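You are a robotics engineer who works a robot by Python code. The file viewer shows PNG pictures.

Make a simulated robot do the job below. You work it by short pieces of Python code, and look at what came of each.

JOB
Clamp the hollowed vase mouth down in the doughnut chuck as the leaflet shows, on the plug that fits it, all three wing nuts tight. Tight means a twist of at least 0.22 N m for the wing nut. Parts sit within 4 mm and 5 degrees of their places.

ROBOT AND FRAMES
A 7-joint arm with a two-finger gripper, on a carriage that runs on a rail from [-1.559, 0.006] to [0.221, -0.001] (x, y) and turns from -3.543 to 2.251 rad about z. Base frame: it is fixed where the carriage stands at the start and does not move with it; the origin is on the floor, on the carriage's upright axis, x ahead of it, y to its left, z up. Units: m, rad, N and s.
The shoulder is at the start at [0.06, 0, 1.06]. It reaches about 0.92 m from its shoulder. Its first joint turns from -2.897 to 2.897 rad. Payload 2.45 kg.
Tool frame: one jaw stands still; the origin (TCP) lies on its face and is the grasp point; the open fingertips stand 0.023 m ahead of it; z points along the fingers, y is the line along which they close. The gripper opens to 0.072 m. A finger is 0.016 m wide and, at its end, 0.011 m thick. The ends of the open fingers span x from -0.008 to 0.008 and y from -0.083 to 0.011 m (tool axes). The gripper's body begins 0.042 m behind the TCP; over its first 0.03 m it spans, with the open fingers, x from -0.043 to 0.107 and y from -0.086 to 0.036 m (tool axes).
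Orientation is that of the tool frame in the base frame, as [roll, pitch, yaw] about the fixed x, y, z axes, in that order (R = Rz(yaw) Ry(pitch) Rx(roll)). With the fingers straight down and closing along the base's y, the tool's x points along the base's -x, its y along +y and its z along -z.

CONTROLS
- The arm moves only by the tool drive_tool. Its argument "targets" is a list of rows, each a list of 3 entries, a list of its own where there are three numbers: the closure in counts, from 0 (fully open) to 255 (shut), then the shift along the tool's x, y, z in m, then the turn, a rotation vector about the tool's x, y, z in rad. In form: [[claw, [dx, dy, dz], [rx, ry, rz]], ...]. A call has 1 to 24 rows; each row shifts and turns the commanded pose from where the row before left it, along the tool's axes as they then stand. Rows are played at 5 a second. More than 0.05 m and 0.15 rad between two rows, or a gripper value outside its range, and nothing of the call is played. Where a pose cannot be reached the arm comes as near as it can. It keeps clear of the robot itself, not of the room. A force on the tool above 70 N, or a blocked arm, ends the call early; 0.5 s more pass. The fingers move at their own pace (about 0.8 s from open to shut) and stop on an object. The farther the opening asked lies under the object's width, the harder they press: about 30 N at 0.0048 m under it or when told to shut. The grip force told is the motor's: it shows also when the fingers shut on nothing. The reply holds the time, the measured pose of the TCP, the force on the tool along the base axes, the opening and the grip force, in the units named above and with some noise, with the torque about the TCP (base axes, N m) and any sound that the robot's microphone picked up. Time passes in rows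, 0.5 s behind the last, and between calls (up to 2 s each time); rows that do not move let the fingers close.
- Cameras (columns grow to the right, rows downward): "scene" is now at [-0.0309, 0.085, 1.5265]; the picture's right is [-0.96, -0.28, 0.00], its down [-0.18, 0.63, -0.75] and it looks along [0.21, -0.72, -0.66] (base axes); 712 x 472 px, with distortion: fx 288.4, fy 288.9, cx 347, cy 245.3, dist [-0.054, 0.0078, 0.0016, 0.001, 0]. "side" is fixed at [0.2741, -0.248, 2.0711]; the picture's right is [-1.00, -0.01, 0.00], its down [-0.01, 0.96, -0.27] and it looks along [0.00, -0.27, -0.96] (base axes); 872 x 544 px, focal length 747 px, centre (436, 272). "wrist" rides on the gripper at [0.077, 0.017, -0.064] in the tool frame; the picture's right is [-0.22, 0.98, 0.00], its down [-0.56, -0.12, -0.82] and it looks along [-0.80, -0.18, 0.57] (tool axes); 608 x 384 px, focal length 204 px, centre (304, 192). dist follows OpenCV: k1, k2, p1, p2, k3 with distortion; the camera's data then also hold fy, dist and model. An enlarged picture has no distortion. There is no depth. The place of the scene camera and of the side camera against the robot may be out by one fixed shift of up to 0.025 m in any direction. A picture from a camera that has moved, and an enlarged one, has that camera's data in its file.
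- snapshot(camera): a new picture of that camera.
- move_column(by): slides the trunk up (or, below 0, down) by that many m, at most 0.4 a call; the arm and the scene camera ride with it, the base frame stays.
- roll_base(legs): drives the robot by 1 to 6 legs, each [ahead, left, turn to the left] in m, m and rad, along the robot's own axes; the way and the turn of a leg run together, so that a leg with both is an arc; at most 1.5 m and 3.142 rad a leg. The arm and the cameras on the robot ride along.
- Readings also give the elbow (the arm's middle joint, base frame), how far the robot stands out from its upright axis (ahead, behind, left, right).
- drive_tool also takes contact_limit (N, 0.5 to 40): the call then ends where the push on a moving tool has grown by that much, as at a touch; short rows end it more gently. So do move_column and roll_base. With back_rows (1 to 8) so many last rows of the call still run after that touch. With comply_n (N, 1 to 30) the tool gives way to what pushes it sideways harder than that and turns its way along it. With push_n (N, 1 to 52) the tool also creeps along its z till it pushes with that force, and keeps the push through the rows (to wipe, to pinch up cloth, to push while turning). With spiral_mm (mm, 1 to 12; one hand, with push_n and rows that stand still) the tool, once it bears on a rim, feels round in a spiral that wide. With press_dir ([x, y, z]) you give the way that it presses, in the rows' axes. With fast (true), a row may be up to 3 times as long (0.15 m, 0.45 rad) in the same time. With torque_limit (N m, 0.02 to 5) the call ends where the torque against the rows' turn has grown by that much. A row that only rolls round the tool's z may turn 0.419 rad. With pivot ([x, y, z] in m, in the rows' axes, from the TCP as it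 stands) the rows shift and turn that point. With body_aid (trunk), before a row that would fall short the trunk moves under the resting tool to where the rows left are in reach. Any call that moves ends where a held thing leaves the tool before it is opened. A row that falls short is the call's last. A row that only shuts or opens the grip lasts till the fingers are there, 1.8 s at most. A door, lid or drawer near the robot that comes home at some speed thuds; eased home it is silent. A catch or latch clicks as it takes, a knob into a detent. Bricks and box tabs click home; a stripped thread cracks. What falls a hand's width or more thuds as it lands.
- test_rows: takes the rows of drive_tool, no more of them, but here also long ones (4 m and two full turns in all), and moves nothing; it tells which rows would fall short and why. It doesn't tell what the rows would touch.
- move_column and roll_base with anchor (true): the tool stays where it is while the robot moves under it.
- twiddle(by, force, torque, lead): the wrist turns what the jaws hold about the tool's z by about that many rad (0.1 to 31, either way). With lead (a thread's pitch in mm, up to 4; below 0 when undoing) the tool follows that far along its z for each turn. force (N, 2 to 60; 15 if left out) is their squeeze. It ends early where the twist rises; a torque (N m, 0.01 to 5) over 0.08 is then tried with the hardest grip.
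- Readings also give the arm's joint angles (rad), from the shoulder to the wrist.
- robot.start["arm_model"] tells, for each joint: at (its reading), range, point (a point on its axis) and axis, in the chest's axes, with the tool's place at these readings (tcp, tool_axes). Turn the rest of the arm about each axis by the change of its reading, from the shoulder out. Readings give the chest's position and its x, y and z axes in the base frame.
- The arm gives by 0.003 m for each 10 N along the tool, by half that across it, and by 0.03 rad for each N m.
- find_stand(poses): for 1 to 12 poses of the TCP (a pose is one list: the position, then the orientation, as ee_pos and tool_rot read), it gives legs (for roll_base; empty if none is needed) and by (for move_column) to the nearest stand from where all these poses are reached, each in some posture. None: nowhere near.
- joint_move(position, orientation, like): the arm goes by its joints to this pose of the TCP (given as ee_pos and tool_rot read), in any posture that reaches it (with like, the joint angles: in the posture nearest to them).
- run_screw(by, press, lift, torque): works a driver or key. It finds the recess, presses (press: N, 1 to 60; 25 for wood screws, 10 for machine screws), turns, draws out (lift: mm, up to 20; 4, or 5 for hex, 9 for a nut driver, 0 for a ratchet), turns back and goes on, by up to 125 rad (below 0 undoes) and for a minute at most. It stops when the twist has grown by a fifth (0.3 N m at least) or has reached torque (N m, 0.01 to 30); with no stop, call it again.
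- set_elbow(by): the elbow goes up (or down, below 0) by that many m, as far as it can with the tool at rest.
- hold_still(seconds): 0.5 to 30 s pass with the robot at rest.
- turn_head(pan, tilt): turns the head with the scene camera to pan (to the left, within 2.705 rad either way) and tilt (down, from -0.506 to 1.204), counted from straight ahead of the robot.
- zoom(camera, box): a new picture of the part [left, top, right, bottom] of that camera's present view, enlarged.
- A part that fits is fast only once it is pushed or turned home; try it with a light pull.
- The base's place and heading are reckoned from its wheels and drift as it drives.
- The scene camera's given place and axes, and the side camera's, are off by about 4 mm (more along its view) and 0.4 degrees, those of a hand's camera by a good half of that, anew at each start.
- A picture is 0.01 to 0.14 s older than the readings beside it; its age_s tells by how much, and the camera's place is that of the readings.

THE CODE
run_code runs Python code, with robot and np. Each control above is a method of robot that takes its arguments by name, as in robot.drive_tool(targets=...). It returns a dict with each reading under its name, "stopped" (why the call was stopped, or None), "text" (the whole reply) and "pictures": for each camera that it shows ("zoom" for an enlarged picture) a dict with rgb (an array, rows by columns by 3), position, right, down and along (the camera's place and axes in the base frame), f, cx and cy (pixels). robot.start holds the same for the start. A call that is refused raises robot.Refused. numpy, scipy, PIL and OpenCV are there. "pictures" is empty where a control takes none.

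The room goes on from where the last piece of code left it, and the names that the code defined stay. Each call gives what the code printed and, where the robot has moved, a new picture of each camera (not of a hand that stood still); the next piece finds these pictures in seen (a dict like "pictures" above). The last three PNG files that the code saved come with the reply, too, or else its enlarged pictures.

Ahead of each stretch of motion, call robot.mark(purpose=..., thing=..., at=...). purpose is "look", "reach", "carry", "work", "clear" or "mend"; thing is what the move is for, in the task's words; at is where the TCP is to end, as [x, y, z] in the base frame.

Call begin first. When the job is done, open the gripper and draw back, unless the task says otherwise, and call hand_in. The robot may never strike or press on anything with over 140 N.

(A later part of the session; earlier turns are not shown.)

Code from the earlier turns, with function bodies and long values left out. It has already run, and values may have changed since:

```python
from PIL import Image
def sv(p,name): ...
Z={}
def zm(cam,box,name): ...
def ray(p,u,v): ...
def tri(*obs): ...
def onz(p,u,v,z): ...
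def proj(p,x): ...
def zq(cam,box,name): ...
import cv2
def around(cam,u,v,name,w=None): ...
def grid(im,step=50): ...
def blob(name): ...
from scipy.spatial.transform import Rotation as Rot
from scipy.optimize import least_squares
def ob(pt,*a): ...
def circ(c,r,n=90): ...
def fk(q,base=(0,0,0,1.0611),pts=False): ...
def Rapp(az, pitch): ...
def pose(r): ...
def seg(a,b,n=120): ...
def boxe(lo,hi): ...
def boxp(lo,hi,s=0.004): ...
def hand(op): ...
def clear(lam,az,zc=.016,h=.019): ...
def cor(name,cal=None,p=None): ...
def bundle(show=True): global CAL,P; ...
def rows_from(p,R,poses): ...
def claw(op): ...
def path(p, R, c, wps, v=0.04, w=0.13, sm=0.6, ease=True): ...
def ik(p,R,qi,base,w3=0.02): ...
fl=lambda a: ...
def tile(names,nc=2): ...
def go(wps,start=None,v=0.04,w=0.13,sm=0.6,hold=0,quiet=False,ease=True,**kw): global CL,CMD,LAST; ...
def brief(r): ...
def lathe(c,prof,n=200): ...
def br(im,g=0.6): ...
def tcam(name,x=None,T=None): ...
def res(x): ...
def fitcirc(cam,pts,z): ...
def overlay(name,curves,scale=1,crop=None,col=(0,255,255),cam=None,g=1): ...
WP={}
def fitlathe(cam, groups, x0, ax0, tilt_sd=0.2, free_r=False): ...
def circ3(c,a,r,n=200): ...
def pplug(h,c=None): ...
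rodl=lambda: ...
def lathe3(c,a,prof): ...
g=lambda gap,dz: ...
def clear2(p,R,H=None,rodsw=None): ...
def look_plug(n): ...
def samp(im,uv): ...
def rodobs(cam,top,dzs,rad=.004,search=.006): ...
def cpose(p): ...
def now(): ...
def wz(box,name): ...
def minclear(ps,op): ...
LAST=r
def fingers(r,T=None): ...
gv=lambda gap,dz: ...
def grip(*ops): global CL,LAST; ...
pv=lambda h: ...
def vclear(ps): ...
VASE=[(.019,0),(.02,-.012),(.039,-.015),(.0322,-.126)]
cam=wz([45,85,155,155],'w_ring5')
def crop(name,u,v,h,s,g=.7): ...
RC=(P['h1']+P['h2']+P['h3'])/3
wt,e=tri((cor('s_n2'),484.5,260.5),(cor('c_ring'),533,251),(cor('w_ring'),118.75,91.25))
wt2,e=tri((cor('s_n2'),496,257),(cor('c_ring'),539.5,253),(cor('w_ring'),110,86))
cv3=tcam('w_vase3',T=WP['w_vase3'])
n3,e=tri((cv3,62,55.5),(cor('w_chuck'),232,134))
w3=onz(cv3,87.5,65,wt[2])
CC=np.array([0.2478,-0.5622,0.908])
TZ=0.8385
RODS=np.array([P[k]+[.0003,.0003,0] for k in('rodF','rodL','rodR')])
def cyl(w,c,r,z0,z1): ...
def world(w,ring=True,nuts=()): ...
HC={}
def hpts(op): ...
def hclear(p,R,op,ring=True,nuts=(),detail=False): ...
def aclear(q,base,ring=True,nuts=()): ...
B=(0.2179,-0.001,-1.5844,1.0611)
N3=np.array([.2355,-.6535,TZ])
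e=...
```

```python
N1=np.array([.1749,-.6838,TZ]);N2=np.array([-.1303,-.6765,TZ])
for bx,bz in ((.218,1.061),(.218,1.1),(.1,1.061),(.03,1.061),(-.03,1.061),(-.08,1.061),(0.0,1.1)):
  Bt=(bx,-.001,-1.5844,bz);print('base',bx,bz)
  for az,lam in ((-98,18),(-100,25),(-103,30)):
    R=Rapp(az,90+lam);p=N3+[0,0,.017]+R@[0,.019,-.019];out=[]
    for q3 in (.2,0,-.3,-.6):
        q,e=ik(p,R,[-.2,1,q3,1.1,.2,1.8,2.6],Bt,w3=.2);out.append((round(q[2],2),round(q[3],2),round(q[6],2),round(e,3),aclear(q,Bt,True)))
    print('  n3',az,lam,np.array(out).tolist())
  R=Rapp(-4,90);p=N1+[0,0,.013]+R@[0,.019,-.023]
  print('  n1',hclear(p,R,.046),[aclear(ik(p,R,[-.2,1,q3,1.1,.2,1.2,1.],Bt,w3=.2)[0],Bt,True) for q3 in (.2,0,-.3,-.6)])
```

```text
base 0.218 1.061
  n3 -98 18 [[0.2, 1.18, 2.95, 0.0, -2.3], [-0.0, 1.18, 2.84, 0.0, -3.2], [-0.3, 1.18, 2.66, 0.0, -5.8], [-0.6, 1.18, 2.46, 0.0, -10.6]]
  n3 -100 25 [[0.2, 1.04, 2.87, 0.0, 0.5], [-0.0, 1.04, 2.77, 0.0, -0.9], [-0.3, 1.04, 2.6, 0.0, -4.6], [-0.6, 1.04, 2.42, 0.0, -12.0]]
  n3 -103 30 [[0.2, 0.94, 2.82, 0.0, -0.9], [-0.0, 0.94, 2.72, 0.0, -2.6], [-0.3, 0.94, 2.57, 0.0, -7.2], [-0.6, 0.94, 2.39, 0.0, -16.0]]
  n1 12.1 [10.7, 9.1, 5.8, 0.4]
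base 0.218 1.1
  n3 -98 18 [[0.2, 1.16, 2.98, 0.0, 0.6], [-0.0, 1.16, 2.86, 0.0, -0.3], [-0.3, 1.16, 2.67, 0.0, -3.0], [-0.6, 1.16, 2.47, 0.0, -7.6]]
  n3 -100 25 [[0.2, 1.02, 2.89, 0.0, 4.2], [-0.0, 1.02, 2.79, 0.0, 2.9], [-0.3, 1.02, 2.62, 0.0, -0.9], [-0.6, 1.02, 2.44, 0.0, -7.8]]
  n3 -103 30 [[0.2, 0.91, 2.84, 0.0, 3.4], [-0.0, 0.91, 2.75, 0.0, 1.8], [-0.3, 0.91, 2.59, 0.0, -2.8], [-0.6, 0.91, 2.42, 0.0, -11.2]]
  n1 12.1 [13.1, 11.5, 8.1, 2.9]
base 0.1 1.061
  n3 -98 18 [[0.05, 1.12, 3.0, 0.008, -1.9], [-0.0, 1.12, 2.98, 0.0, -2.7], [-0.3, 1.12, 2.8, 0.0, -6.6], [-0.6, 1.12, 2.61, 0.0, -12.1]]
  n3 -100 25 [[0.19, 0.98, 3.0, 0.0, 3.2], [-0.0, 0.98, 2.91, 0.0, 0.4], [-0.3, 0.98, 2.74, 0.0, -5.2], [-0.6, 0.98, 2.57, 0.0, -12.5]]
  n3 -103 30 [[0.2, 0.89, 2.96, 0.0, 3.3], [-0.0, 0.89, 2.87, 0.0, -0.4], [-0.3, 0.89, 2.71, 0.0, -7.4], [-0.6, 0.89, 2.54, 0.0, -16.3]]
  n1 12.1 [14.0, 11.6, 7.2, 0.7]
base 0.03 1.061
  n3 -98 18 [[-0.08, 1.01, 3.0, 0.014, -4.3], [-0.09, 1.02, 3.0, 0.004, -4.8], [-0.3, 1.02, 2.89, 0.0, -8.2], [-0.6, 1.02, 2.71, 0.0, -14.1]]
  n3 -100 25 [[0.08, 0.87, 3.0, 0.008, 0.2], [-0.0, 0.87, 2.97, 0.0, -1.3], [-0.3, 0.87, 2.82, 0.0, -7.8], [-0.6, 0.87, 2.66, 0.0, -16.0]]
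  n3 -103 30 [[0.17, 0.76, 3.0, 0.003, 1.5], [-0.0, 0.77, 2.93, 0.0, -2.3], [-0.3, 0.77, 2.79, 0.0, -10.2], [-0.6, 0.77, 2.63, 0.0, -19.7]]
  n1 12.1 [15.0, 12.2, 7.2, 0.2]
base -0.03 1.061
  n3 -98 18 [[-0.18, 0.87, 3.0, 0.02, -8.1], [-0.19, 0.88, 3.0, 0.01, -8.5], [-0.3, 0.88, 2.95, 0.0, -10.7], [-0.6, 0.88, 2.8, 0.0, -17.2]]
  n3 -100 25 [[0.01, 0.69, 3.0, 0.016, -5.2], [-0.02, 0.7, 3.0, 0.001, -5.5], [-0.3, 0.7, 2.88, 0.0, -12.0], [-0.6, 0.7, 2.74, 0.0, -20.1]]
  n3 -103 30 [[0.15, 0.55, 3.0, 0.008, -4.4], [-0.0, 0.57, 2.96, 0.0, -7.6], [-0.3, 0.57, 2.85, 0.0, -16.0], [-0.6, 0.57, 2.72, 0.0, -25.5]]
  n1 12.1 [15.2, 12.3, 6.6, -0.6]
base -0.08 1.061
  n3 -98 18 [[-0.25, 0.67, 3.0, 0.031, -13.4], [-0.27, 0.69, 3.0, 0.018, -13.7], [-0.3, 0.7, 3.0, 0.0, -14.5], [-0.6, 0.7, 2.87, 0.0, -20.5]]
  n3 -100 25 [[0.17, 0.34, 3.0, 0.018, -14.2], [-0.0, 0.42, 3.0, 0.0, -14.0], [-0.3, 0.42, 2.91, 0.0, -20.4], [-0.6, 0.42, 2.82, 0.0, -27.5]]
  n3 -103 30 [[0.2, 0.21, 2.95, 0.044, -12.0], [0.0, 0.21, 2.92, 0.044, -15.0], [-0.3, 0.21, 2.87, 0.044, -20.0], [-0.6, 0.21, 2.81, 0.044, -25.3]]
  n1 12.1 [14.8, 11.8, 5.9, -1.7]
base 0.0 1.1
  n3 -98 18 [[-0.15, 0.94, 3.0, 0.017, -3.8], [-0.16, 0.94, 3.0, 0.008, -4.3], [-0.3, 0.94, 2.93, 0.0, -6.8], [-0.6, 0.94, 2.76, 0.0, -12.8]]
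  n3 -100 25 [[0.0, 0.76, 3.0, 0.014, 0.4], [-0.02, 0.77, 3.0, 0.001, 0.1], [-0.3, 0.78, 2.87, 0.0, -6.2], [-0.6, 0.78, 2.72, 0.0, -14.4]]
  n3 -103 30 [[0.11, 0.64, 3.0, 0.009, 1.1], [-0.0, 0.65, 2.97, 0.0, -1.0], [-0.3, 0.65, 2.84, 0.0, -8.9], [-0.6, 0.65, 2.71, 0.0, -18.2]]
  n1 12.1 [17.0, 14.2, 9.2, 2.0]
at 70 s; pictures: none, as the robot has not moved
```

```python
WA=np.radians(172)
def nutpts(c,az):
    d=np.array([np.cos(az),np.sin(az),0]);return np.array([c+d*s+[0,0,h] for s,h in[(0,.012),(.008,.014),(-.008,.014),(.013,.022),(-.013,.022),(.019,.02),(-.019,.02)]])
res_=[]
for ld in range(-200,1,10):          # azimuth toward which the hand leans
  for lam in (20,30,40,50):
    for camlow in (True,False):
      R=Rapp(ld,90+lam) if camlow else Rapp(ld+180,90-lam)
      off=abs((ld-172+90)%180-90)      # 0: wings lie along the lean
      for kind in ('tips','hub','wing'):
        if kind=='tips' and off<76:continue
        if kind=='hub' and off>30:continue
        if kind=='wing' and off>45:continue
        sg=np.sign(np.cos(np.radians(ld)-WA))
        c=N3+{'tips':[0,0,.017],'hub':[0,0,.010],'wing':[.014*sg*np.cos(WA),.014*sg*np.sin(WA),.018]}[kind];hw={'tips':.019,'hub':.008,'wing':.003}[kind]
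        p=c+R@[0,hw+.002,-.019];hc_=hclear(p,R,2*hw+.012,False)
        allp=np.vstack([v for k,v in hpts(2*hw+.012).items() if k not in('fix','mov')])@R.T+p
        n1c=1000*min(np.linalg.norm(allp[:,None]-nutpts(N1,1.5),axis=2).min()-.003,allp[:,2].min()-TZ)
        if min(hc_,n1c)<6:continue
        azx=(ld if camlow else ld+180);q7=np.radians((70-azx+180)%360-180)
        out=[]
        for q3 in (0,-.4,-.7):
            q,e=ik(p,R,[-.2,1,q3,1.1,.2,1.5,q7],B,w3=.2);out.append(aclear(q,B,False) if e<.002 else -99)
        res_.append((min(hc_,n1c,out[1]),ld,lam,camlow,kind,hc_,round(n1c,1),out,np.round(q,2).tolist()))
for x in sorted(res_,reverse=True)[:20]:print(x[1:])
```

```text
(-40, 50, False, 'wing', 10.4, np.float64(27.6), [-0.1, 14.5, 27.9], [-0.44, 1.43, -0.7, 0.73, -0.65, 2.16, -1.59])
(-150, 50, False, 'wing', 9.1, np.float64(10.4), [40.5, 13.0, -4.7], [-0.09, 1.36, -0.7, 0.93, 0.3, 2.37, -0.43])
(-30, 50, False, 'wing', 7.5, np.float64(27.6), [15.6, 34.7, 49.8], [-0.51, 1.37, -0.7, 0.9, -0.58, 1.88, -1.54])
(-50, 40, True, 'wing', 7.4, np.float64(14.3), [9.3, 11.3, 13.3], [-0.39, 1.38, -0.7, 0.76, -0.44, 2.07, 1.69])
(-100, 20, True, 'tips', 12.2, np.float64(47.1), [9.1, -2.6, -13.5], [-0.31, 1.2, -0.7, 1.14, 0.17, 1.66, 2.4])
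(-90, 20, True, 'tips', 11.5, np.float64(47.8), [4.1, -5.6, -14.0], [-0.32, 1.21, -0.7, 1.11, 0.12, 1.66, 2.27])
(-50, 50, False, 'wing', 13.0, np.float64(27.6), [-13.8, -6.6, 2.9], [-0.35, 1.5, -0.7, 0.52, -0.8, 2.5, -1.7])
(-110, 20, False, 'tips', 9.3, np.float64(46.1), [-1.6, -7.2, -11.5], [-0.34, 1.22, -0.7, 1.09, 0.23, 1.71, -0.55])
(-100, 30, True, 'tips', 15.9, np.float64(35.4), [8.7, -7.9, -21.4], [-0.24, 1.3, -0.7, 0.92, -0.02, 2.02, 2.29])
(-90, 30, True, 'tips', 15.5, np.float64(35.4), [-0.8, -13.6, -22.4], [-0.26, 1.31, -0.7, 0.88, -0.09, 2.02, 2.16])
(-100, 30, False, 'tips', 13.3, np.float64(37.5), [-9.9, -14.6, -15.8], [-0.29, 1.32, -0.7, 0.86, -0.01, 2.07, -0.8])
(-110, 30, False, 'tips', 13.7, np.float64(38.7), [-3.9, -14.7, -21.6], [-0.26, 1.32, -0.7, 0.87, 0.07, 2.07, -0.67])
(-100, 40, True, 'tips', 19.0, np.float64(13.3), [-1.8, -22.7, -39.1], [-0.16, 1.43, -0.7, 0.63, -0.31, 2.5, 2.06])
(-90, 40, False, 'tips', 12.1, np.float64(31.6), [-40.1, -34.3, -24.5], [-0.22, 1.46, -0.7, 0.54, -0.41, 2.58, -1.19])
(-110, 40, False, 'tips', 16.4, np.float64(27.9), [-17.2, -35.4, -48.3], [-0.17, 1.45, -0.7, 0.56, -0.2, 2.55, -0.89])
(-90, 40, True, 'tips', 18.2, np.float64(13.3), [-19.9, -37.5, -49.1], [-0.17, 1.45, -0.7, 0.56, -0.43, 2.54, 1.91])
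(-100, 40, False, 'tips', 17.5, np.float64(28.3), [-33.8, -44.6, -41.9], [-0.19, 1.46, -0.7, 0.52, -0.33, 2.61, -1.07])
(-90, 50, False, 'tips', 19.8, np.float64(24.2), [-99, -99, -99], [-0.15, 1.49, -0.44, 0.44, -0.88, 2.86, -1.36])
(-100, 50, False, 'tips', 22.1, np.float64(19.5), [-99, -99, -99], [-0.1, 1.49, -0.4, 0.43, -0.79, 2.86, -1.19])
(-110, 50, False, 'tips', 19.3, np.float64(17.2), [-99, -99, -99], [-0.07, 1.5, -0.41, 0.41, -0.65, 2.86, -1.03])
at 70 s; pictures: none, as the robot has not moved
```

```python
for ld in (-25,-30,-35,-40):
  for lam in (50,55,60,65):
    R=Rapp(ld+180,90-lam);c=N3+[-.014*np.cos(WA),-.014*np.sin(WA),.017];p=c+R@[0,.004,-.019]
    d=hclear(p,R,.02,True,detail=True);allp=np.vstack([v for k,v in hpts(.02).items() if k not in('fix','mov')])@R.T+p
    out=[]
    for q3 in (-.4,-.7,-1.0):
        q,e=ik(p,R,[-.4,1.3,q3,1.0,-.5,1.9,-1.5],B,w3=.2);out.append((aclear(q,B,True,(0,1,2)),round(float(q[3]),2),round(float(q[5]),2)) if e<.002 else -99)
    print(ld,lam,sorted(d.items(),key=lambda t:t[1])[:3],round(allp[:,2].min()-TZ,3),out)
```

```text
-25 50 [('fix', 7.6), ('cam', 8.6), ('box', 12.5)] 0.027 [(14.1, 0.97, 1.79), (27.0, 0.97, 1.76), (38.7, 0.97, 1.78)]
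-25 55 [('fix', 9.3), ('box', 15.4), ('cam', 20.7)] 0.02 [(15.2, 0.9, 1.91), (31.0, 0.9, 1.86), (44.0, 0.9, 1.88)]
-25 60 [('fix', 11.1), ('box', 19.2), ('cam', 30.8)] 0.013 [(15.8, 0.83, 2.03), (34.3, 0.83, 1.98), (48.4, 0.83, 1.98)]
-25 65 [('fix', 13.0), ('box', 22.9), ('mov', 32.2)] 0.006 [(16.2, 0.76, 2.17), (35.9, 0.76, 2.11), (51.8, 0.76, 2.1)]
-30 50 [('fix', 8.7), ('cam', 10.9), ('box', 16.1)] 0.027 [(7.5, 0.89, 1.91), (19.9, 0.89, 1.88), (31.7, 0.89, 1.92)]
-30 55 [('fix', 10.5), ('box', 19.5), ('cam', 22.8)] 0.02 [(6.4, 0.81, 2.04), (21.6, 0.81, 2.01), (34.7, 0.81, 2.03)]
-30 60 [('fix', 12.4), ('box', 23.4), ('mov', 31.5)] 0.013 [(4.6, 0.72, 2.19), (22.5, 0.72, 2.15), (36.4, 0.72, 2.16)]
-30 65 [('fix', 14.3), ('box', 27.3), ('mov', 31.6)] 0.006 [(3.0, 0.63, 2.37), (21.2, 0.63, 2.32), (36.5, 0.63, 2.31)]
-35 50 [('fix', 10.0), ('cam', 12.7), ('box', 19.7)] 0.027 [(-0.6, 0.81, 2.03), (11.0, 0.81, 2.02), (22.4, 0.81, 2.06)]
-35 55 [('fix', 11.9), ('box', 23.4), ('cam', 24.8)] 0.02 [(-4.6, 0.71, 2.2), (9.9, 0.71, 2.17), (22.7, 0.71, 2.2)]
-35 60 [('fix', 13.8), ('box', 27.5), ('mov', 30.9)] 0.013 [(-9.5, 0.59, 2.39), (7.2, 0.59, 2.36), (20.4, 0.59, 2.38)]
-35 65 [('fix', 15.5), ('mov', 30.9), ('box', 31.5)] 0.006 [(-13.0, 0.44, 2.68), (1.6, 0.44, 2.63), (15.1, 0.44, 2.64)]
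-40 50 [('fix', 11.5), ('cam', 14.6), ('box', 23.2)] 0.027 [(-10.4, 0.72, 2.17), (0.0, 0.72, 2.16), (11.2, 0.72, 2.2)]
-40 55 [('fix', 13.5), ('cam', 26.6), ('box', 27.2)] 0.02 [(-18.6, 0.59, 2.38), (-5.0, 0.59, 2.36), (7.2, 0.59, 2.39)]
-40 60 [('fix', 14.9), ('mov', 30.2), ('box', 31.5)] 0.013 [(-26.5, 0.41, 2.71), (-13.8, 0.41, 2.68), (-2.0, 0.41, 2.71)]
-40 65 [('fix', 16.2), ('mov', 30.2), ('box', 35.5)] 0.006 [-99, -99, -99]
at 70 s; pictures: none, as the robot has not moved
```

```python
def check(start,c0,wps,ring=True,nuts=(),skip=0,arm=True):
    ps=path(start[0],start[1],c0,wps,v=.008,w=.05,sm=2.4);q=np.array(LAST['joint angles']);hc_=[];ac=[]
    for i,(p,R,c) in enumerate(ps):
        hc_.append(hclear(p,R,max(.072*(1-c/255),LAST['opening'] if c>250 else 0),ring,nuts))
        if arm and (i%3==0 or i==len(ps)-1): q,e=ik(p,R,q,B,w3=.2);ac.append(aclear(q,B,ring,nuts))
    print('hand',hc_[:skip+2],min(hc_[skip:]),'arm',min(ac) if ac else None,'q',np.round(q,2))
    t=robot.test_rows(targets=rows_from(start[0],start[1],[(np.array(a),b,c) for a,b,c in wps]))['text']
    assert 'every row' in t,t
    return min(hc_[skip:]),(min(ac) if ac else 99)
Rr=Rapp(115,90)@Rot.from_rotvec([-np.radians(1.5),0,0]).as_matrix()
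ring=RC+[0,0,.001]
gr=lambda gap,dz:ring+[0,0,-.005+dz]+Rr@[0,-.0257+gap,-.023]
p1,R1=now()
wps=[(p1+R1[:,1]*.002+[0,0,.015],R1,claw(.048)),(p1+[0,0,.058],R1,claw(.05)),([.12,-.59,1.115],Rr,claw(.06)),(gr(.006,.075),Rr,claw(.069)),(gr(.006,.018),Rr,claw(.069))]
h,a=check((p1,R1),claw(.048),wps,ring=False,skip=5);assert h>12 and a>12
robot.mark(purpose='clear',thing='vase',at=fl(wps[1][0]))
r=robot.drive_tool(targets=[[claw(.048),[0,0,0],[0,0,0]],[claw(.048),[0,.0015,0],[0,0,0]]]);LAST=r;CL=claw(.048);print(brief(r))
robot.mark(purpose='reach',thing='doughnut ring',at=fl(gr(0,0)))
r=go(wps,start=now(),v=.035,hold=1)
RING=[(.027,0),(.0795,0),(.0825,-.002),(.0825,-.012)]
cam=wz([130,20,500,250],'w_ring6');print(WP['w_ring6'][0],wps[-1][0])
Image.fromarray(overlay('w_ring6',lathe(ring,RING,400)+[circ(P[k]+[0,0,.001],.005,30) for k in('h1','h2','h3')]+fingers(LAST),2.3,cam=cam,g=.8)).save('a.png')
around('scene',412,250,'c_vase7',w=110);Image.fromarray(overlay('c_vase7',lathe(CC+[0,0,.1345],VASE)+rodl(),2,col=(0,0,255))).save('b.png')
```

```text
hand [-0.0, 2.4, 10.2, 18.1, 26.0, 33.4, 39.4] 33.4 arm 84.8 q [ 0.08  1.1  -0.73  1.18  0.35  1.35 -1.67]
t: 71.3; ee_pos: [0.2693, -0.5587, 1.0554]; tool_rot: [3.141, 0.0, 1.749]; wrist_force: [0.4, 0.8, -0.4]; wrist_torque: [0.02, -0.02, 0.02]; opening: 0.0473; gripper_force: 0.0; joint angles: [-0.623, 0.576, -0.728, 1.745, 0.127, 1.166, -0.785]; joints allow a turn about the tool's z of: [5.411, -3.142]; stops so far: 1, the hardest at 76 N
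17 rows; t: 74.9; ee_pos: [-0.0493, -0.648, 0.9203]; tool_rot: [3.117, -0.007, 2.007]; wrist_force: [-0.4, 1.0, 0.9]; wrist_torque: [0.01, -0.02, 0.0]; opening: 0.0696; gripper_force: 0.0; joint angles: [0.159, 1.044, -0.532, 1.189, 0.188, 1.258, -1.536]; joints allow a turn about the tool's z of: [5.585, -2.094]; stops so far: 1, the hardest at 76 N 
 err [ 0.002   0.0004 -0.0033] [ 0.0057  0.0044 -0.0001]
[-0.0497 -0.6487  0.922 ] [-0.0513 -0.6484  0.9236]
at 75 s; pictures: scene, wrist, side, a.png, b.png
```

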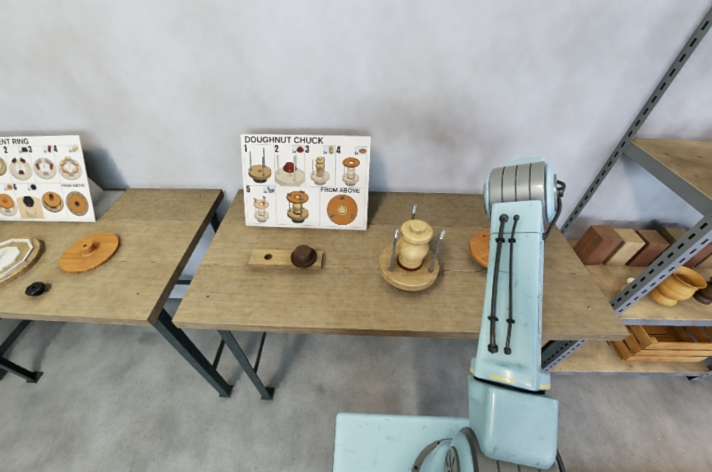

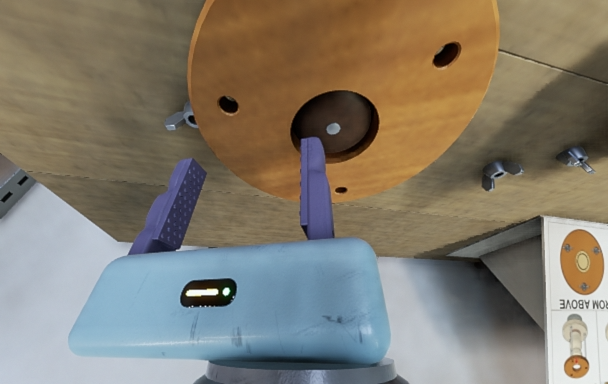

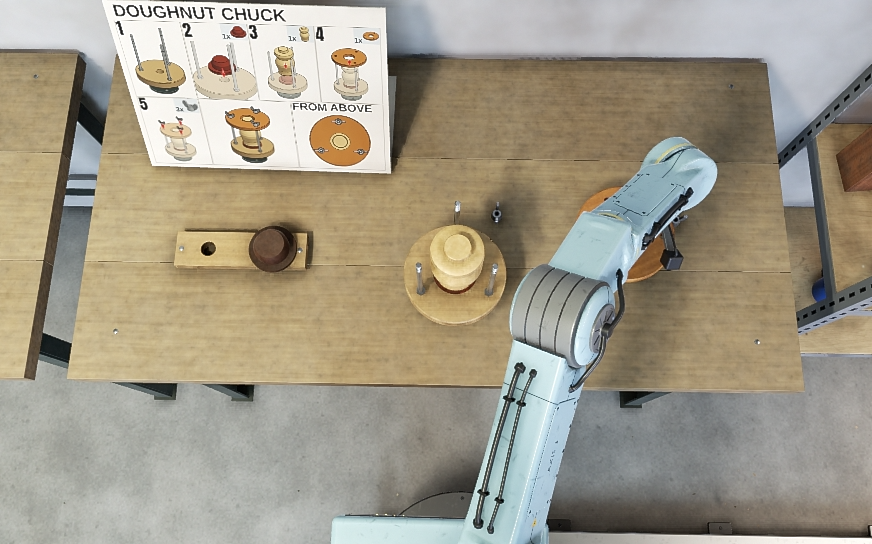

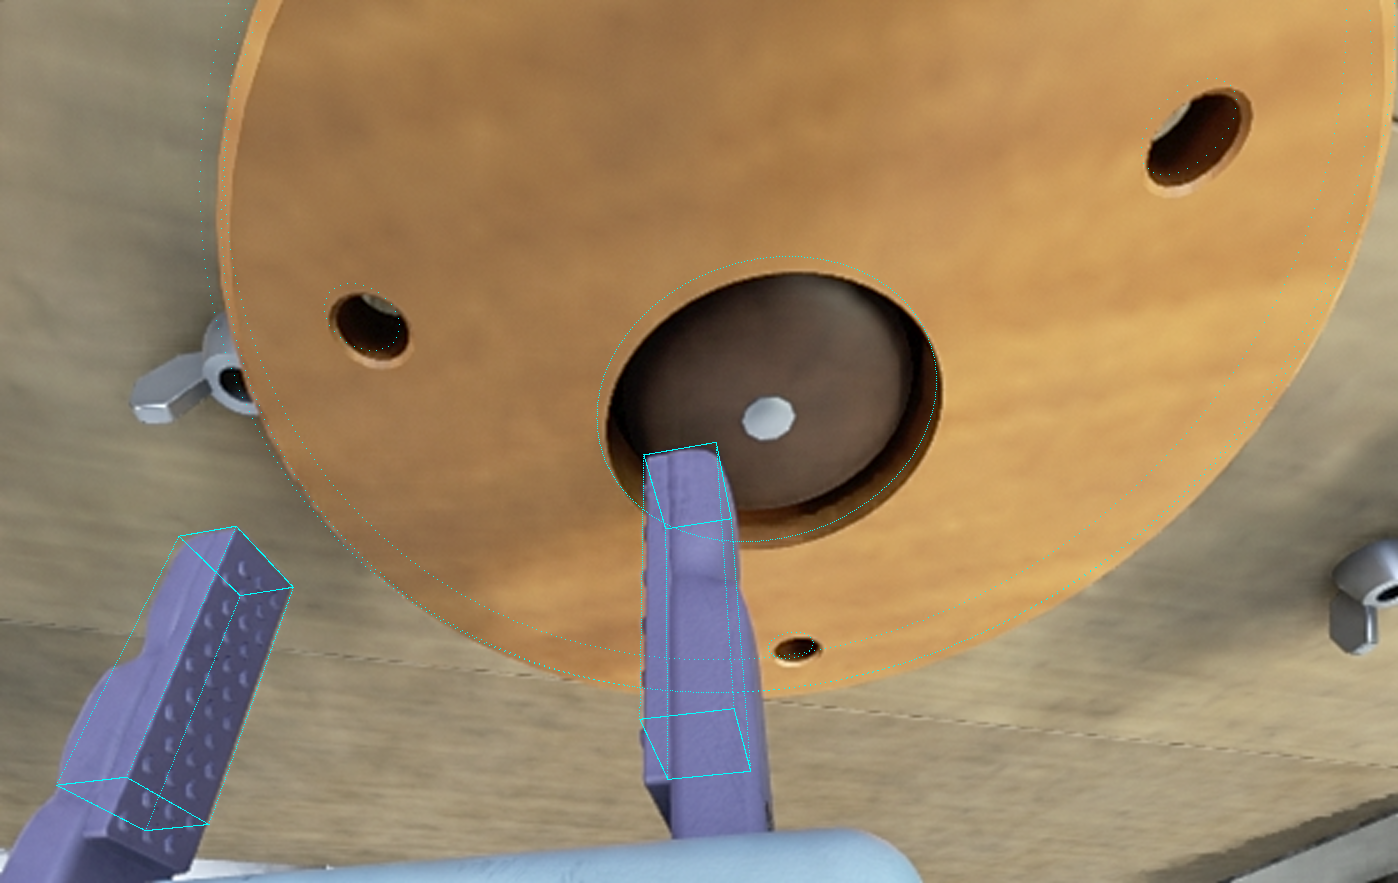

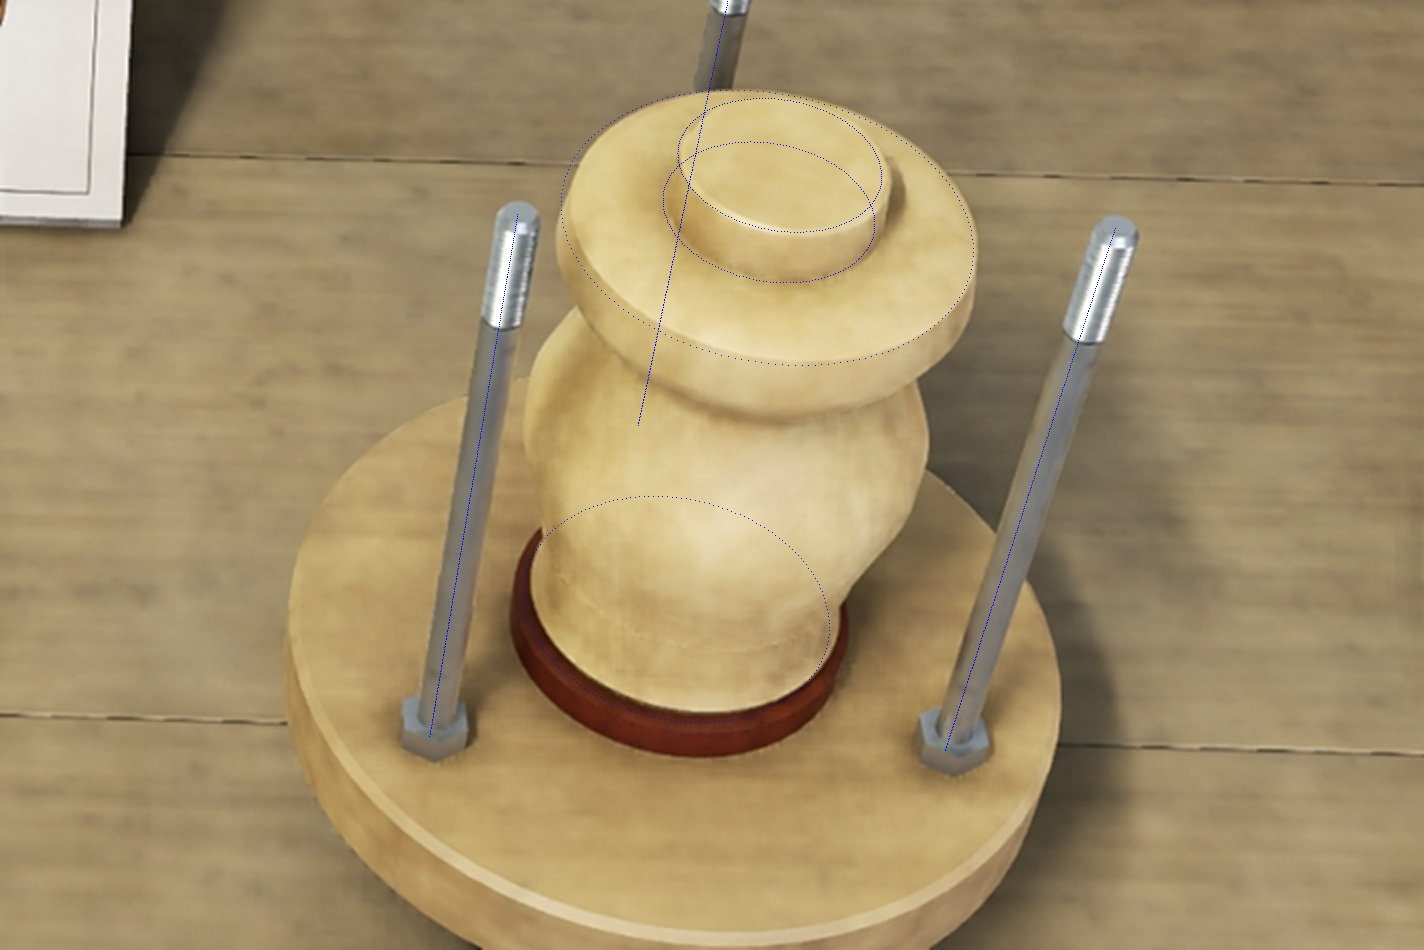

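```python
wz([472,125,608,205],'w_nuts')
def fitring(cam,uv,c0,yaw0,free=False):
    def pts(x):
        R=Rot.from_rotvec([x[4],x[5],0]).as_matrix();a=x[3]+np.radians([0,120,240]);return x[:3]+(.062*np.stack([np.cos(a),np.sin(a),0*a],1))@R.T
    s=least_squares(lambda x:np.r_[(proj(cam,pts(x))-uv).ravel(),x[4:]/(1 if free else 1e-4)],np.r_[c0,yaw0,0,0],x_scale=.001);return s.x,s.fun[:6],pts(s.x)
cam=tcam('w_ring6',T=WP['w_ring6'])
x,e,_=fitring(cam,np.array([(798,651),(1198,142),(371,329)])/2.3,ring,np.radians(-65));print(x,np.degrees(x[3]),e)
print(fitcirc(cam,np.array([(607,430),(650,335),(790,271),(900,305),(943,395),(890,495),(755,548),(645,510)])/2.3,x[2]))
print(fitcirc(cam,np.array([(252,5),(218,200),(240,370),(330,530),(500,655),(800,692),(1100,575),(1300,372),(1380,185),(1398,30)])/2.3,x[2]-.002))
ring=x[:3].copy()
robot.mark(purpose='reach',thing='doughnut ring',at=fl(gr(0,0)))
r=go([(gr(.004,.005),Rr,claw(.068)),(gr(.003,-.004),Rr,claw(.068))],start=now(),v=.002,contact_limit=2.5)
p1,R1=now();print(p1,gr(0,0),'tip depth',ring[2]-(p1+R1@[0,0,.023])[2],'ring in tool',R1.T@(ring-p1))
cam=wz([160,80,410,230],'w_ring7');RING=[(.0265,0),(.0795,0),(.082,-.002)]
Image.fromarray(overlay('w_ring7',lathe(ring,RING,400)+fingers(LAST),2.3,cam=cam,g=.7)).save('a.png')
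```

```text
[-0.0314 -0.6405  0.8893 -1.1411  0.      0.    ] -65.38059249176487 [-0.341   0.4295 -0.0497 -0.2371  0.2718  0.0125]
(array([-0.0314, -0.6405,  0.8893]), 0.02658, 0.00012)
(array([-0.0314, -0.6408,  0.8873]), 0.08213, 0.00024)
11 rows; t: 77.4; ee_pos: [-0.053, -0.6474, 0.9079]; tool_rot: [3.114, 0.005, 2.006]; wrist_force: [0.6, -0.5, 1.2]; wrist_torque: [0.02, -0.01, 0.03]; opening: 0.0696; gripper_force: 0.1; joint angles: [0.175, 1.063, -0.515, 1.187, 0.209, 1.229, -1.538]; joints allow a turn about the tool's z of: [5.585, -2.094]; stops so far: 1, the hardest at 76 N; stopped in row 10: the force on the tool changed by as much as was asked; the commanded pose now lies on the row's line, as far along as the tool got 
 err [-0.0005  0.0029  0.0052] [-0.0039 -0.0034 -0.0011]
[-0.0532 -0.6485  0.9083] [-0.0552 -0.6516  0.9066] tip depth 0.00399658211142806 ring in tool [-0.0018  0.0226  0.0196]
at 77 s; pictures: scene, wrist, side, a.png
```

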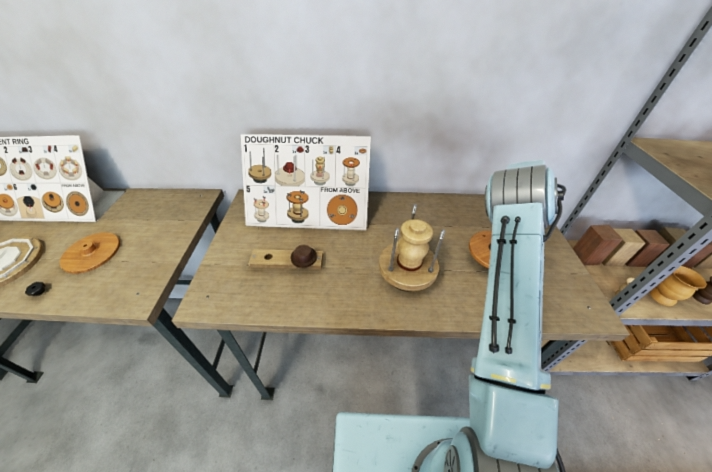

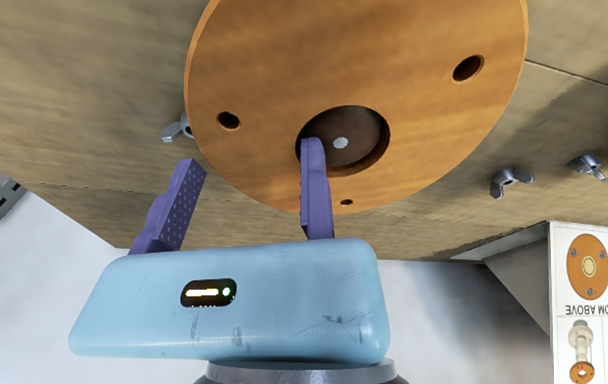

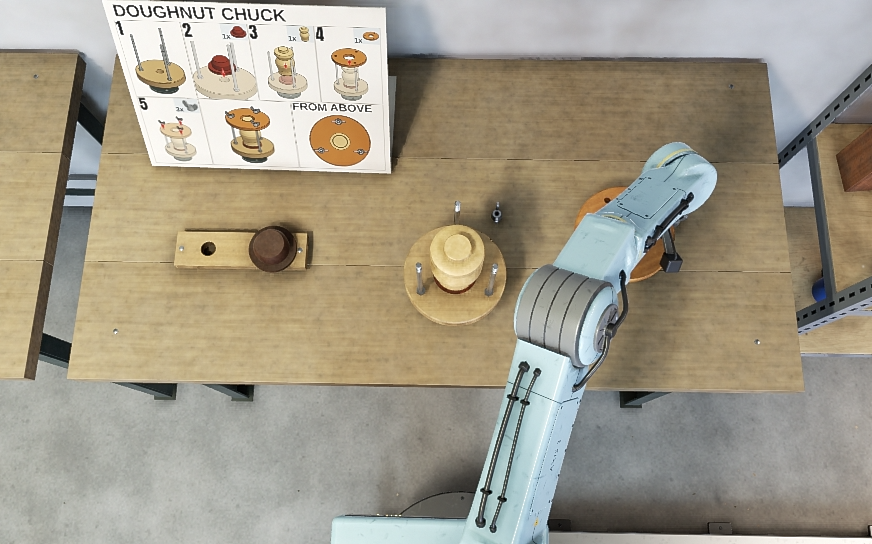

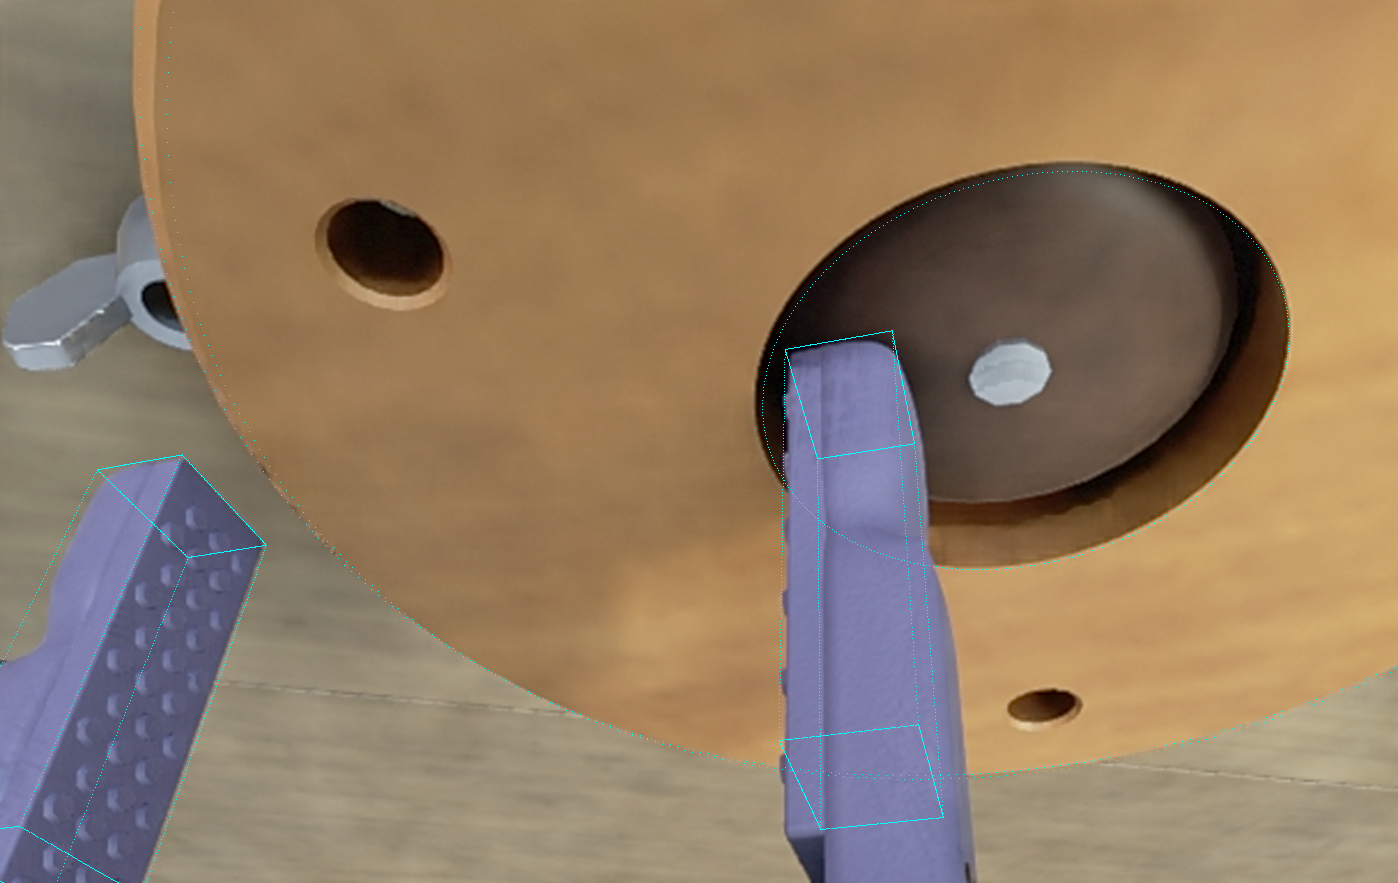

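```python
r=robot.drive_tool(targets=[[claw(.064),[-.0006,-.0012,0],[0,0,0]],[claw(.060),[-.0006,-.0012,0],[0,0,0]],[claw(.056),[0,0,0],[0,0,0]],[255,[0,0,0],[0,0,0]],[255,[0,0,0],[0,0,0]]]);LAST=r;CL=255;print(brief(r))
wz([130,20,520,250],'w_ring8')
assert .05<r['opening']<.06
p1,R1=now()
robot.mark(purpose='carry',thing='doughnut ring',at=[0.222,-0.562,1.066])
r=go([(p1+[0,0,.012],R1,255)],start=(p1,R1),v=.004,hold=2)
cam=wz([130,20,520,250],'w_ring9')
Image.fromarray(tile(['w_ring8','w_ring9'])).save('a.png')
def holez(n):
    p1,R1=now();full=wz([0,0,608,384],'w_tmp');names=[]
    for i,h in enumerate(holes_t):
        u,v=proj(tcam('w_tmp'),h);around('wrist',u,v,'w_h%d_%d'%(n,i));WP['w_h%d_%d'%(n,i)]=(p1,R1);names.append('w_h%d_%d'%(n,i))
    return names
a=np.radians(-65.4+np.array([0,120,240]));holes_t=(.062*np.stack([np.cos(a),np.sin(a),0*a],1))@R1+[0,.0253,.019]
Image.fromarray(tile(holez(0))).save('b.png')
```

```text
t: 78.8; ee_pos: [-0.055, -0.6496, 0.9073]; tool_rot: [3.113, 0.007, 2.004]; wrist_force: [-0.8, 0.7, 2.1]; mean force: [-0.43, -0.22, 1.73]; wrist_torque: [-0.11, 0.04, -0.01]; opening: 0.0548; gripper_force: 29.3; joint angles: [0.18, 1.07, -0.515, 1.169, 0.204, 1.239, -1.538]; joints allow a turn about the tool's z of: [5.585, -2.094]; stops so far: 1, the hardest at 76 N
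7 rows; t: 80.3; ee_pos: [-0.0554, -0.6495, 0.9185]; tool_rot: [3.114, 0.007, 2.007]; wrist_force: [-0.2, -0.9, -2.5]; mean force: [-0.29, -0.45, -1.42]; wrist_torque: [-0.01, 0.05, 0.01]; opening: 0.0548; gripper_force: 28.7; joint angles: [0.178, 1.052, -0.517, 1.166, 0.187, 1.26, -1.539]; joints allow a turn about the tool's z of: [5.585, -2.094]; stops so far: 1, the hardest at 76 N 
 err [ 0.0012  0.0009 -0.0021] [ 0.0011 -0.0002  0.0013]
tile 700 400
tile 700 400
at 80 s; pictures: scene, wrist, side, a.png, b.png
```

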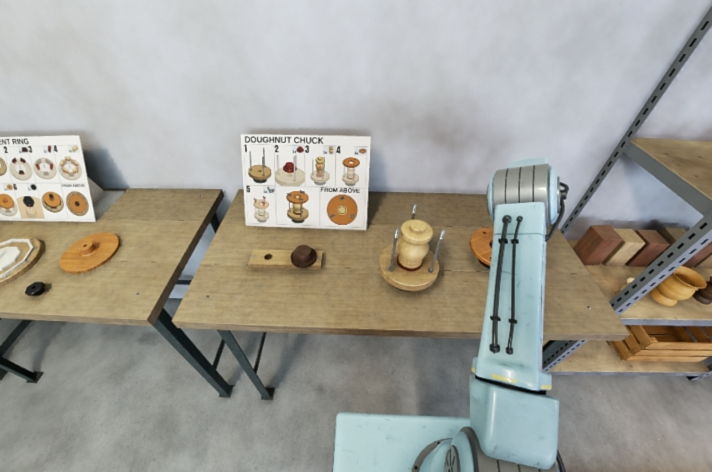

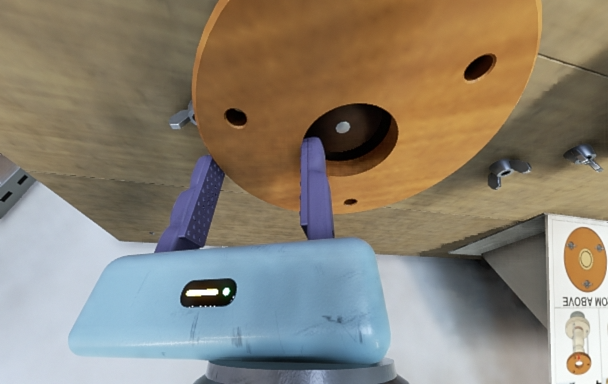

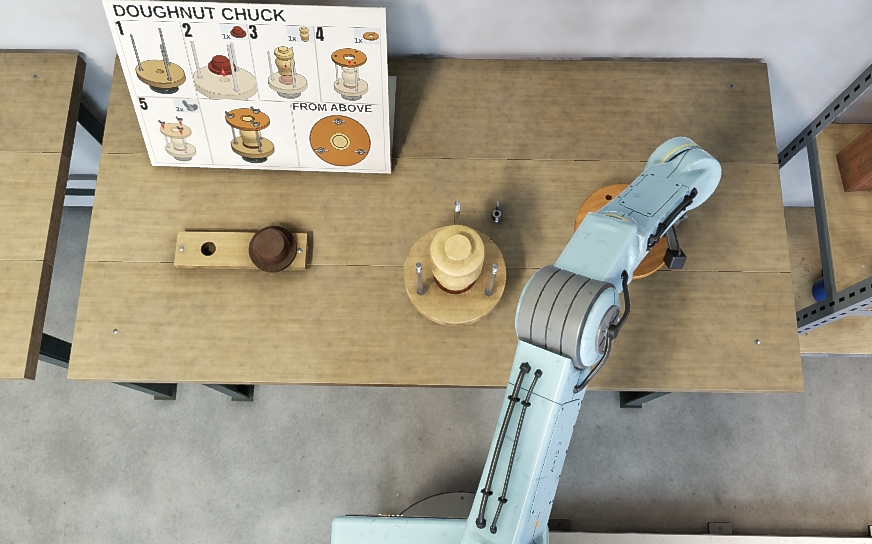

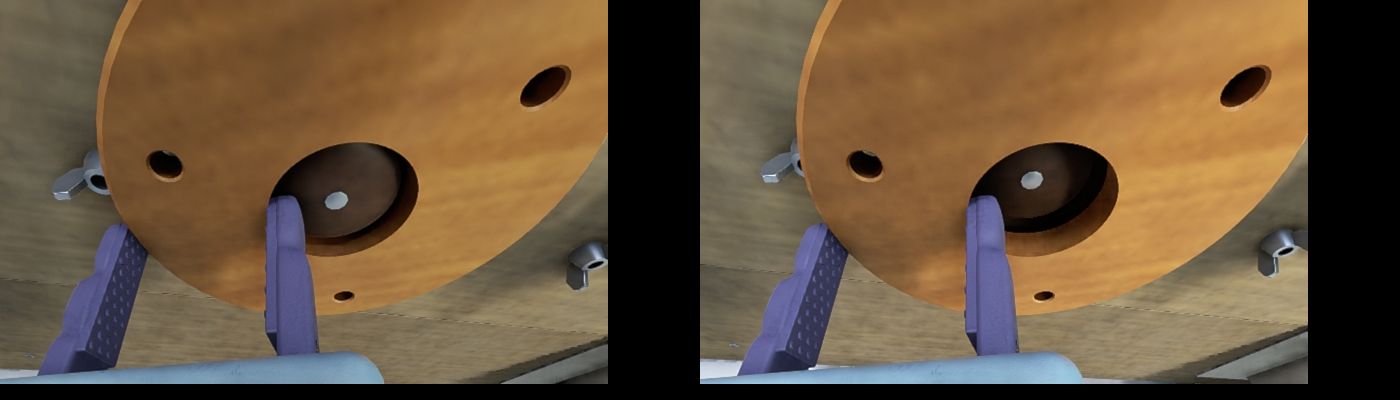

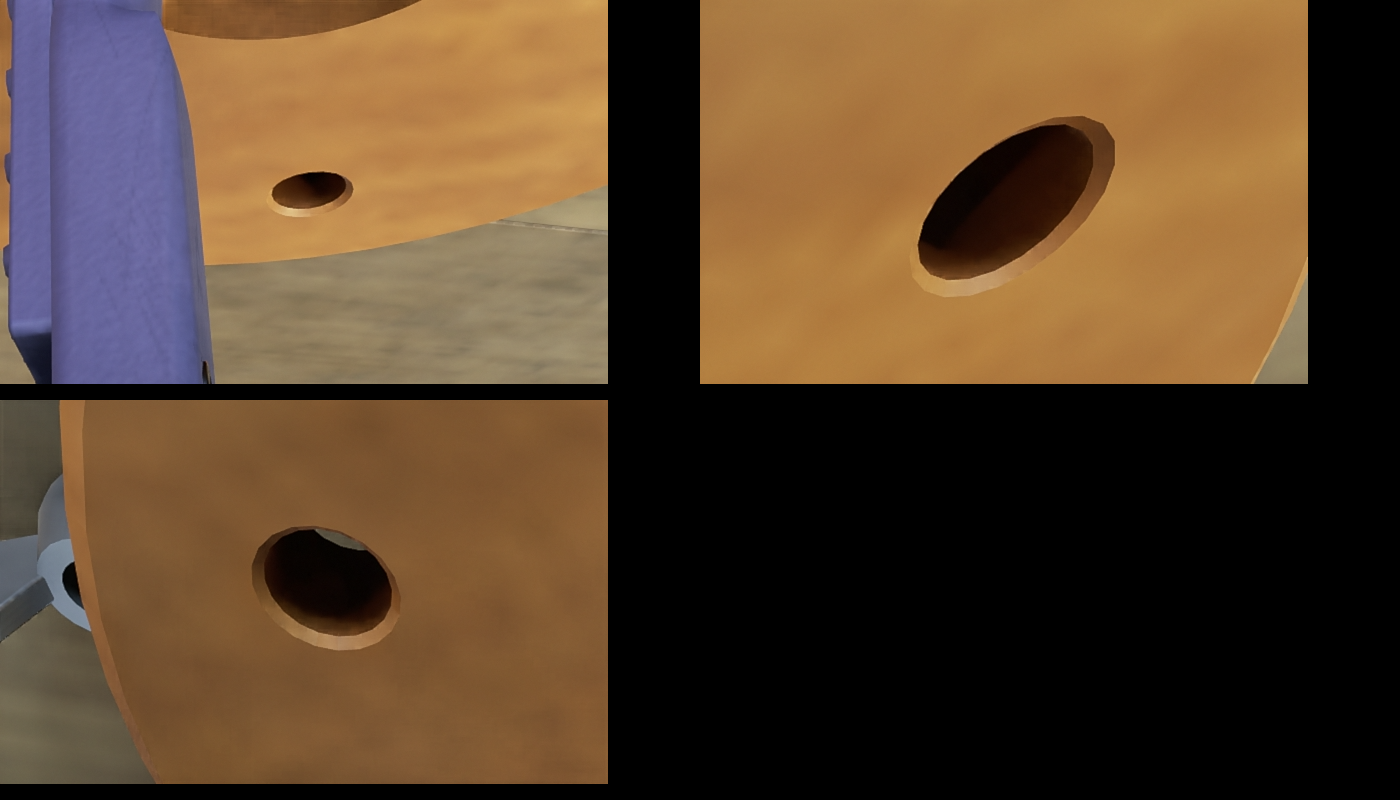

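```python
def topix(name,u,v,to='w_tmp'):
    a,b=Z[name],Z[to];return [(u-a['cx'])/a['f']*b['f']+b['cx'],(v-a['cy'])/a['f']*b['f']+b['cy']]
p1,R1=now();cam=tcam('w_tmp',T=(p1,R1))
uv=np.array([topix('w_h0_0',310,193.5),topix('w_h0_1',312,206.5),topix('w_h0_2',326.5,188)])
for free in (True,False):
    x,e,hp=fitring(cam,uv,ring+[0,0,.012],np.radians(-65),free);print(x,np.degrees(x[3]),e)
ring_t=R1.T@(x[:3]-p1);holes_t=(hp-p1)@R1;ring_R=R1.T@Rot.from_euler('z',x[3]).as_matrix();print(ring_t)
xc,e,rp=fitring(tcam('w_vase5',T=WP['w_vase5']),np.array([(638.5,753),(942,365),(169,398)])/2,CC+[0,0,.148],-np.pi/2);print('rods',xc,np.degrees(xc[3]),e)
print([np.degrees(np.arctan2(*(P[k]-np.mean([P[k] for k in('rodF','rodL','rodR')],0))[1::-1])) for k in('rodF','rodL','rodR')])
Rs=Rot.from_euler('z',np.radians(-90.3)).as_matrix()@ring_R.T
pr=lambda h:np.array([xc[0],xc[1],xc[2]+.012+h])-Rs@ring_t
wps=[(p1+[0,0,.03],R1,255),(pr(.03)+[-.19,-.045,0],Rs,255),(pr(.028),Rs,255),(pr(.006),Rs,255)]
rp_=np.vstack([circ([0,0,-.012],r_,60) for r_ in (.082,.07,.06,.05,.04,.03)])
cl=[round(1000*float(world((rp_@ring_R.T+ring_t)@R.T+p,False).min())) for p,R,c in path(p1,R1,255,wps,v=.022)];print(cl);assert min(cl[:-2])>15
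h,a=check((p1,R1),255,wps,ring=False);assert h>10 and a>10
r=go(wps,start=(p1,R1),v=.022,hold=2)
def look_ring(n):
    p1,R1=now();c=p1+R1@ring_t;print('ring',c,Rot.from_matrix(R1@ring_R).as_euler('xyz',degrees=True))
    cur=lathe3(c,R1@ring_R[:,2],[(.0265,0),(.0795,0),(.082,-.012)])+[circ(p1+R1@h,.0056,24) for h in holes_t]+rodl()
    around('scene',418,232,'c_r%d'%n,w=90);Image.fromarray(overlay('c_r%d'%n,cur,2)).save('a.png')
    zq('side',[385,175,535,315],'s_r%d'%n);Image.fromarray(overlay('s_r%d'%n,cur,2)).save('b.png')
look_ring(1)
Image.fromarray(tile(holez(1))).save('c.png')
```

```text
[-0.0299 -0.6409  0.9003 -1.1519  0.0023  0.0027] -65.99883233023732 [ 0.0001  0.     -0.      0.     -0.     -0.    ]
[-0.0299 -0.6409  0.9003 -1.1511  0.      0.    ] -65.95523059487638 [ 0.0822  0.2331 -0.0682 -0.0392  0.0319 -0.0928]
[-0.001   0.0264  0.02  ]
rods [ 0.2478 -0.5631  1.057  -1.5771  0.     -0.    ] -90.36035930686971 [-0.844   1.3883 -0.1073 -0.6761  0.6144 -0.1307]
[np.float64(-90.33054233151739), np.float64(29.626201738970092), np.float64(149.54219962277787)]
[124, 123, 117, 113, 114, 118, 112, 102, 92, 83, 76, 62, 46, 34, 30, 29, 29, 29, 29, 28, 17, 6]
hand [214.9, 217.3] 27.9 arm 115.2 q [-0.38  0.47 -0.52  1.69 -0.04  1.23 -0.6 ]
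24 rows; t: 85.2; ee_pos: [0.2222, -0.5605, 1.0937]; tool_rot: [3.12, -0.002, 1.585]; wrist_force: [-0.1, 0.5, -1.2]; mean force: [0.05, -0.32, -2.07]; wrist_torque: [0.01, 0.01, 0.04]; opening: 0.0548; gripper_force: 28.8; joint angles: [-0.562, 0.543, -0.796, 1.695, 0.093, 1.293, -0.766]; joints allow a turn about the tool's z of: [5.236, -3.142]; stops so far: 1, the hardest at 76 N 
 err [ 0.0014  0.0017 -0.0005] [0.0084 0.0054 0.0039]
ring [ 0.2472 -0.563   1.0762] [ -0.3177   0.4499 -90.0865]
tile 700 400
at 85 s; pictures: scene, wrist, side, a.png, b.png, c.png
```

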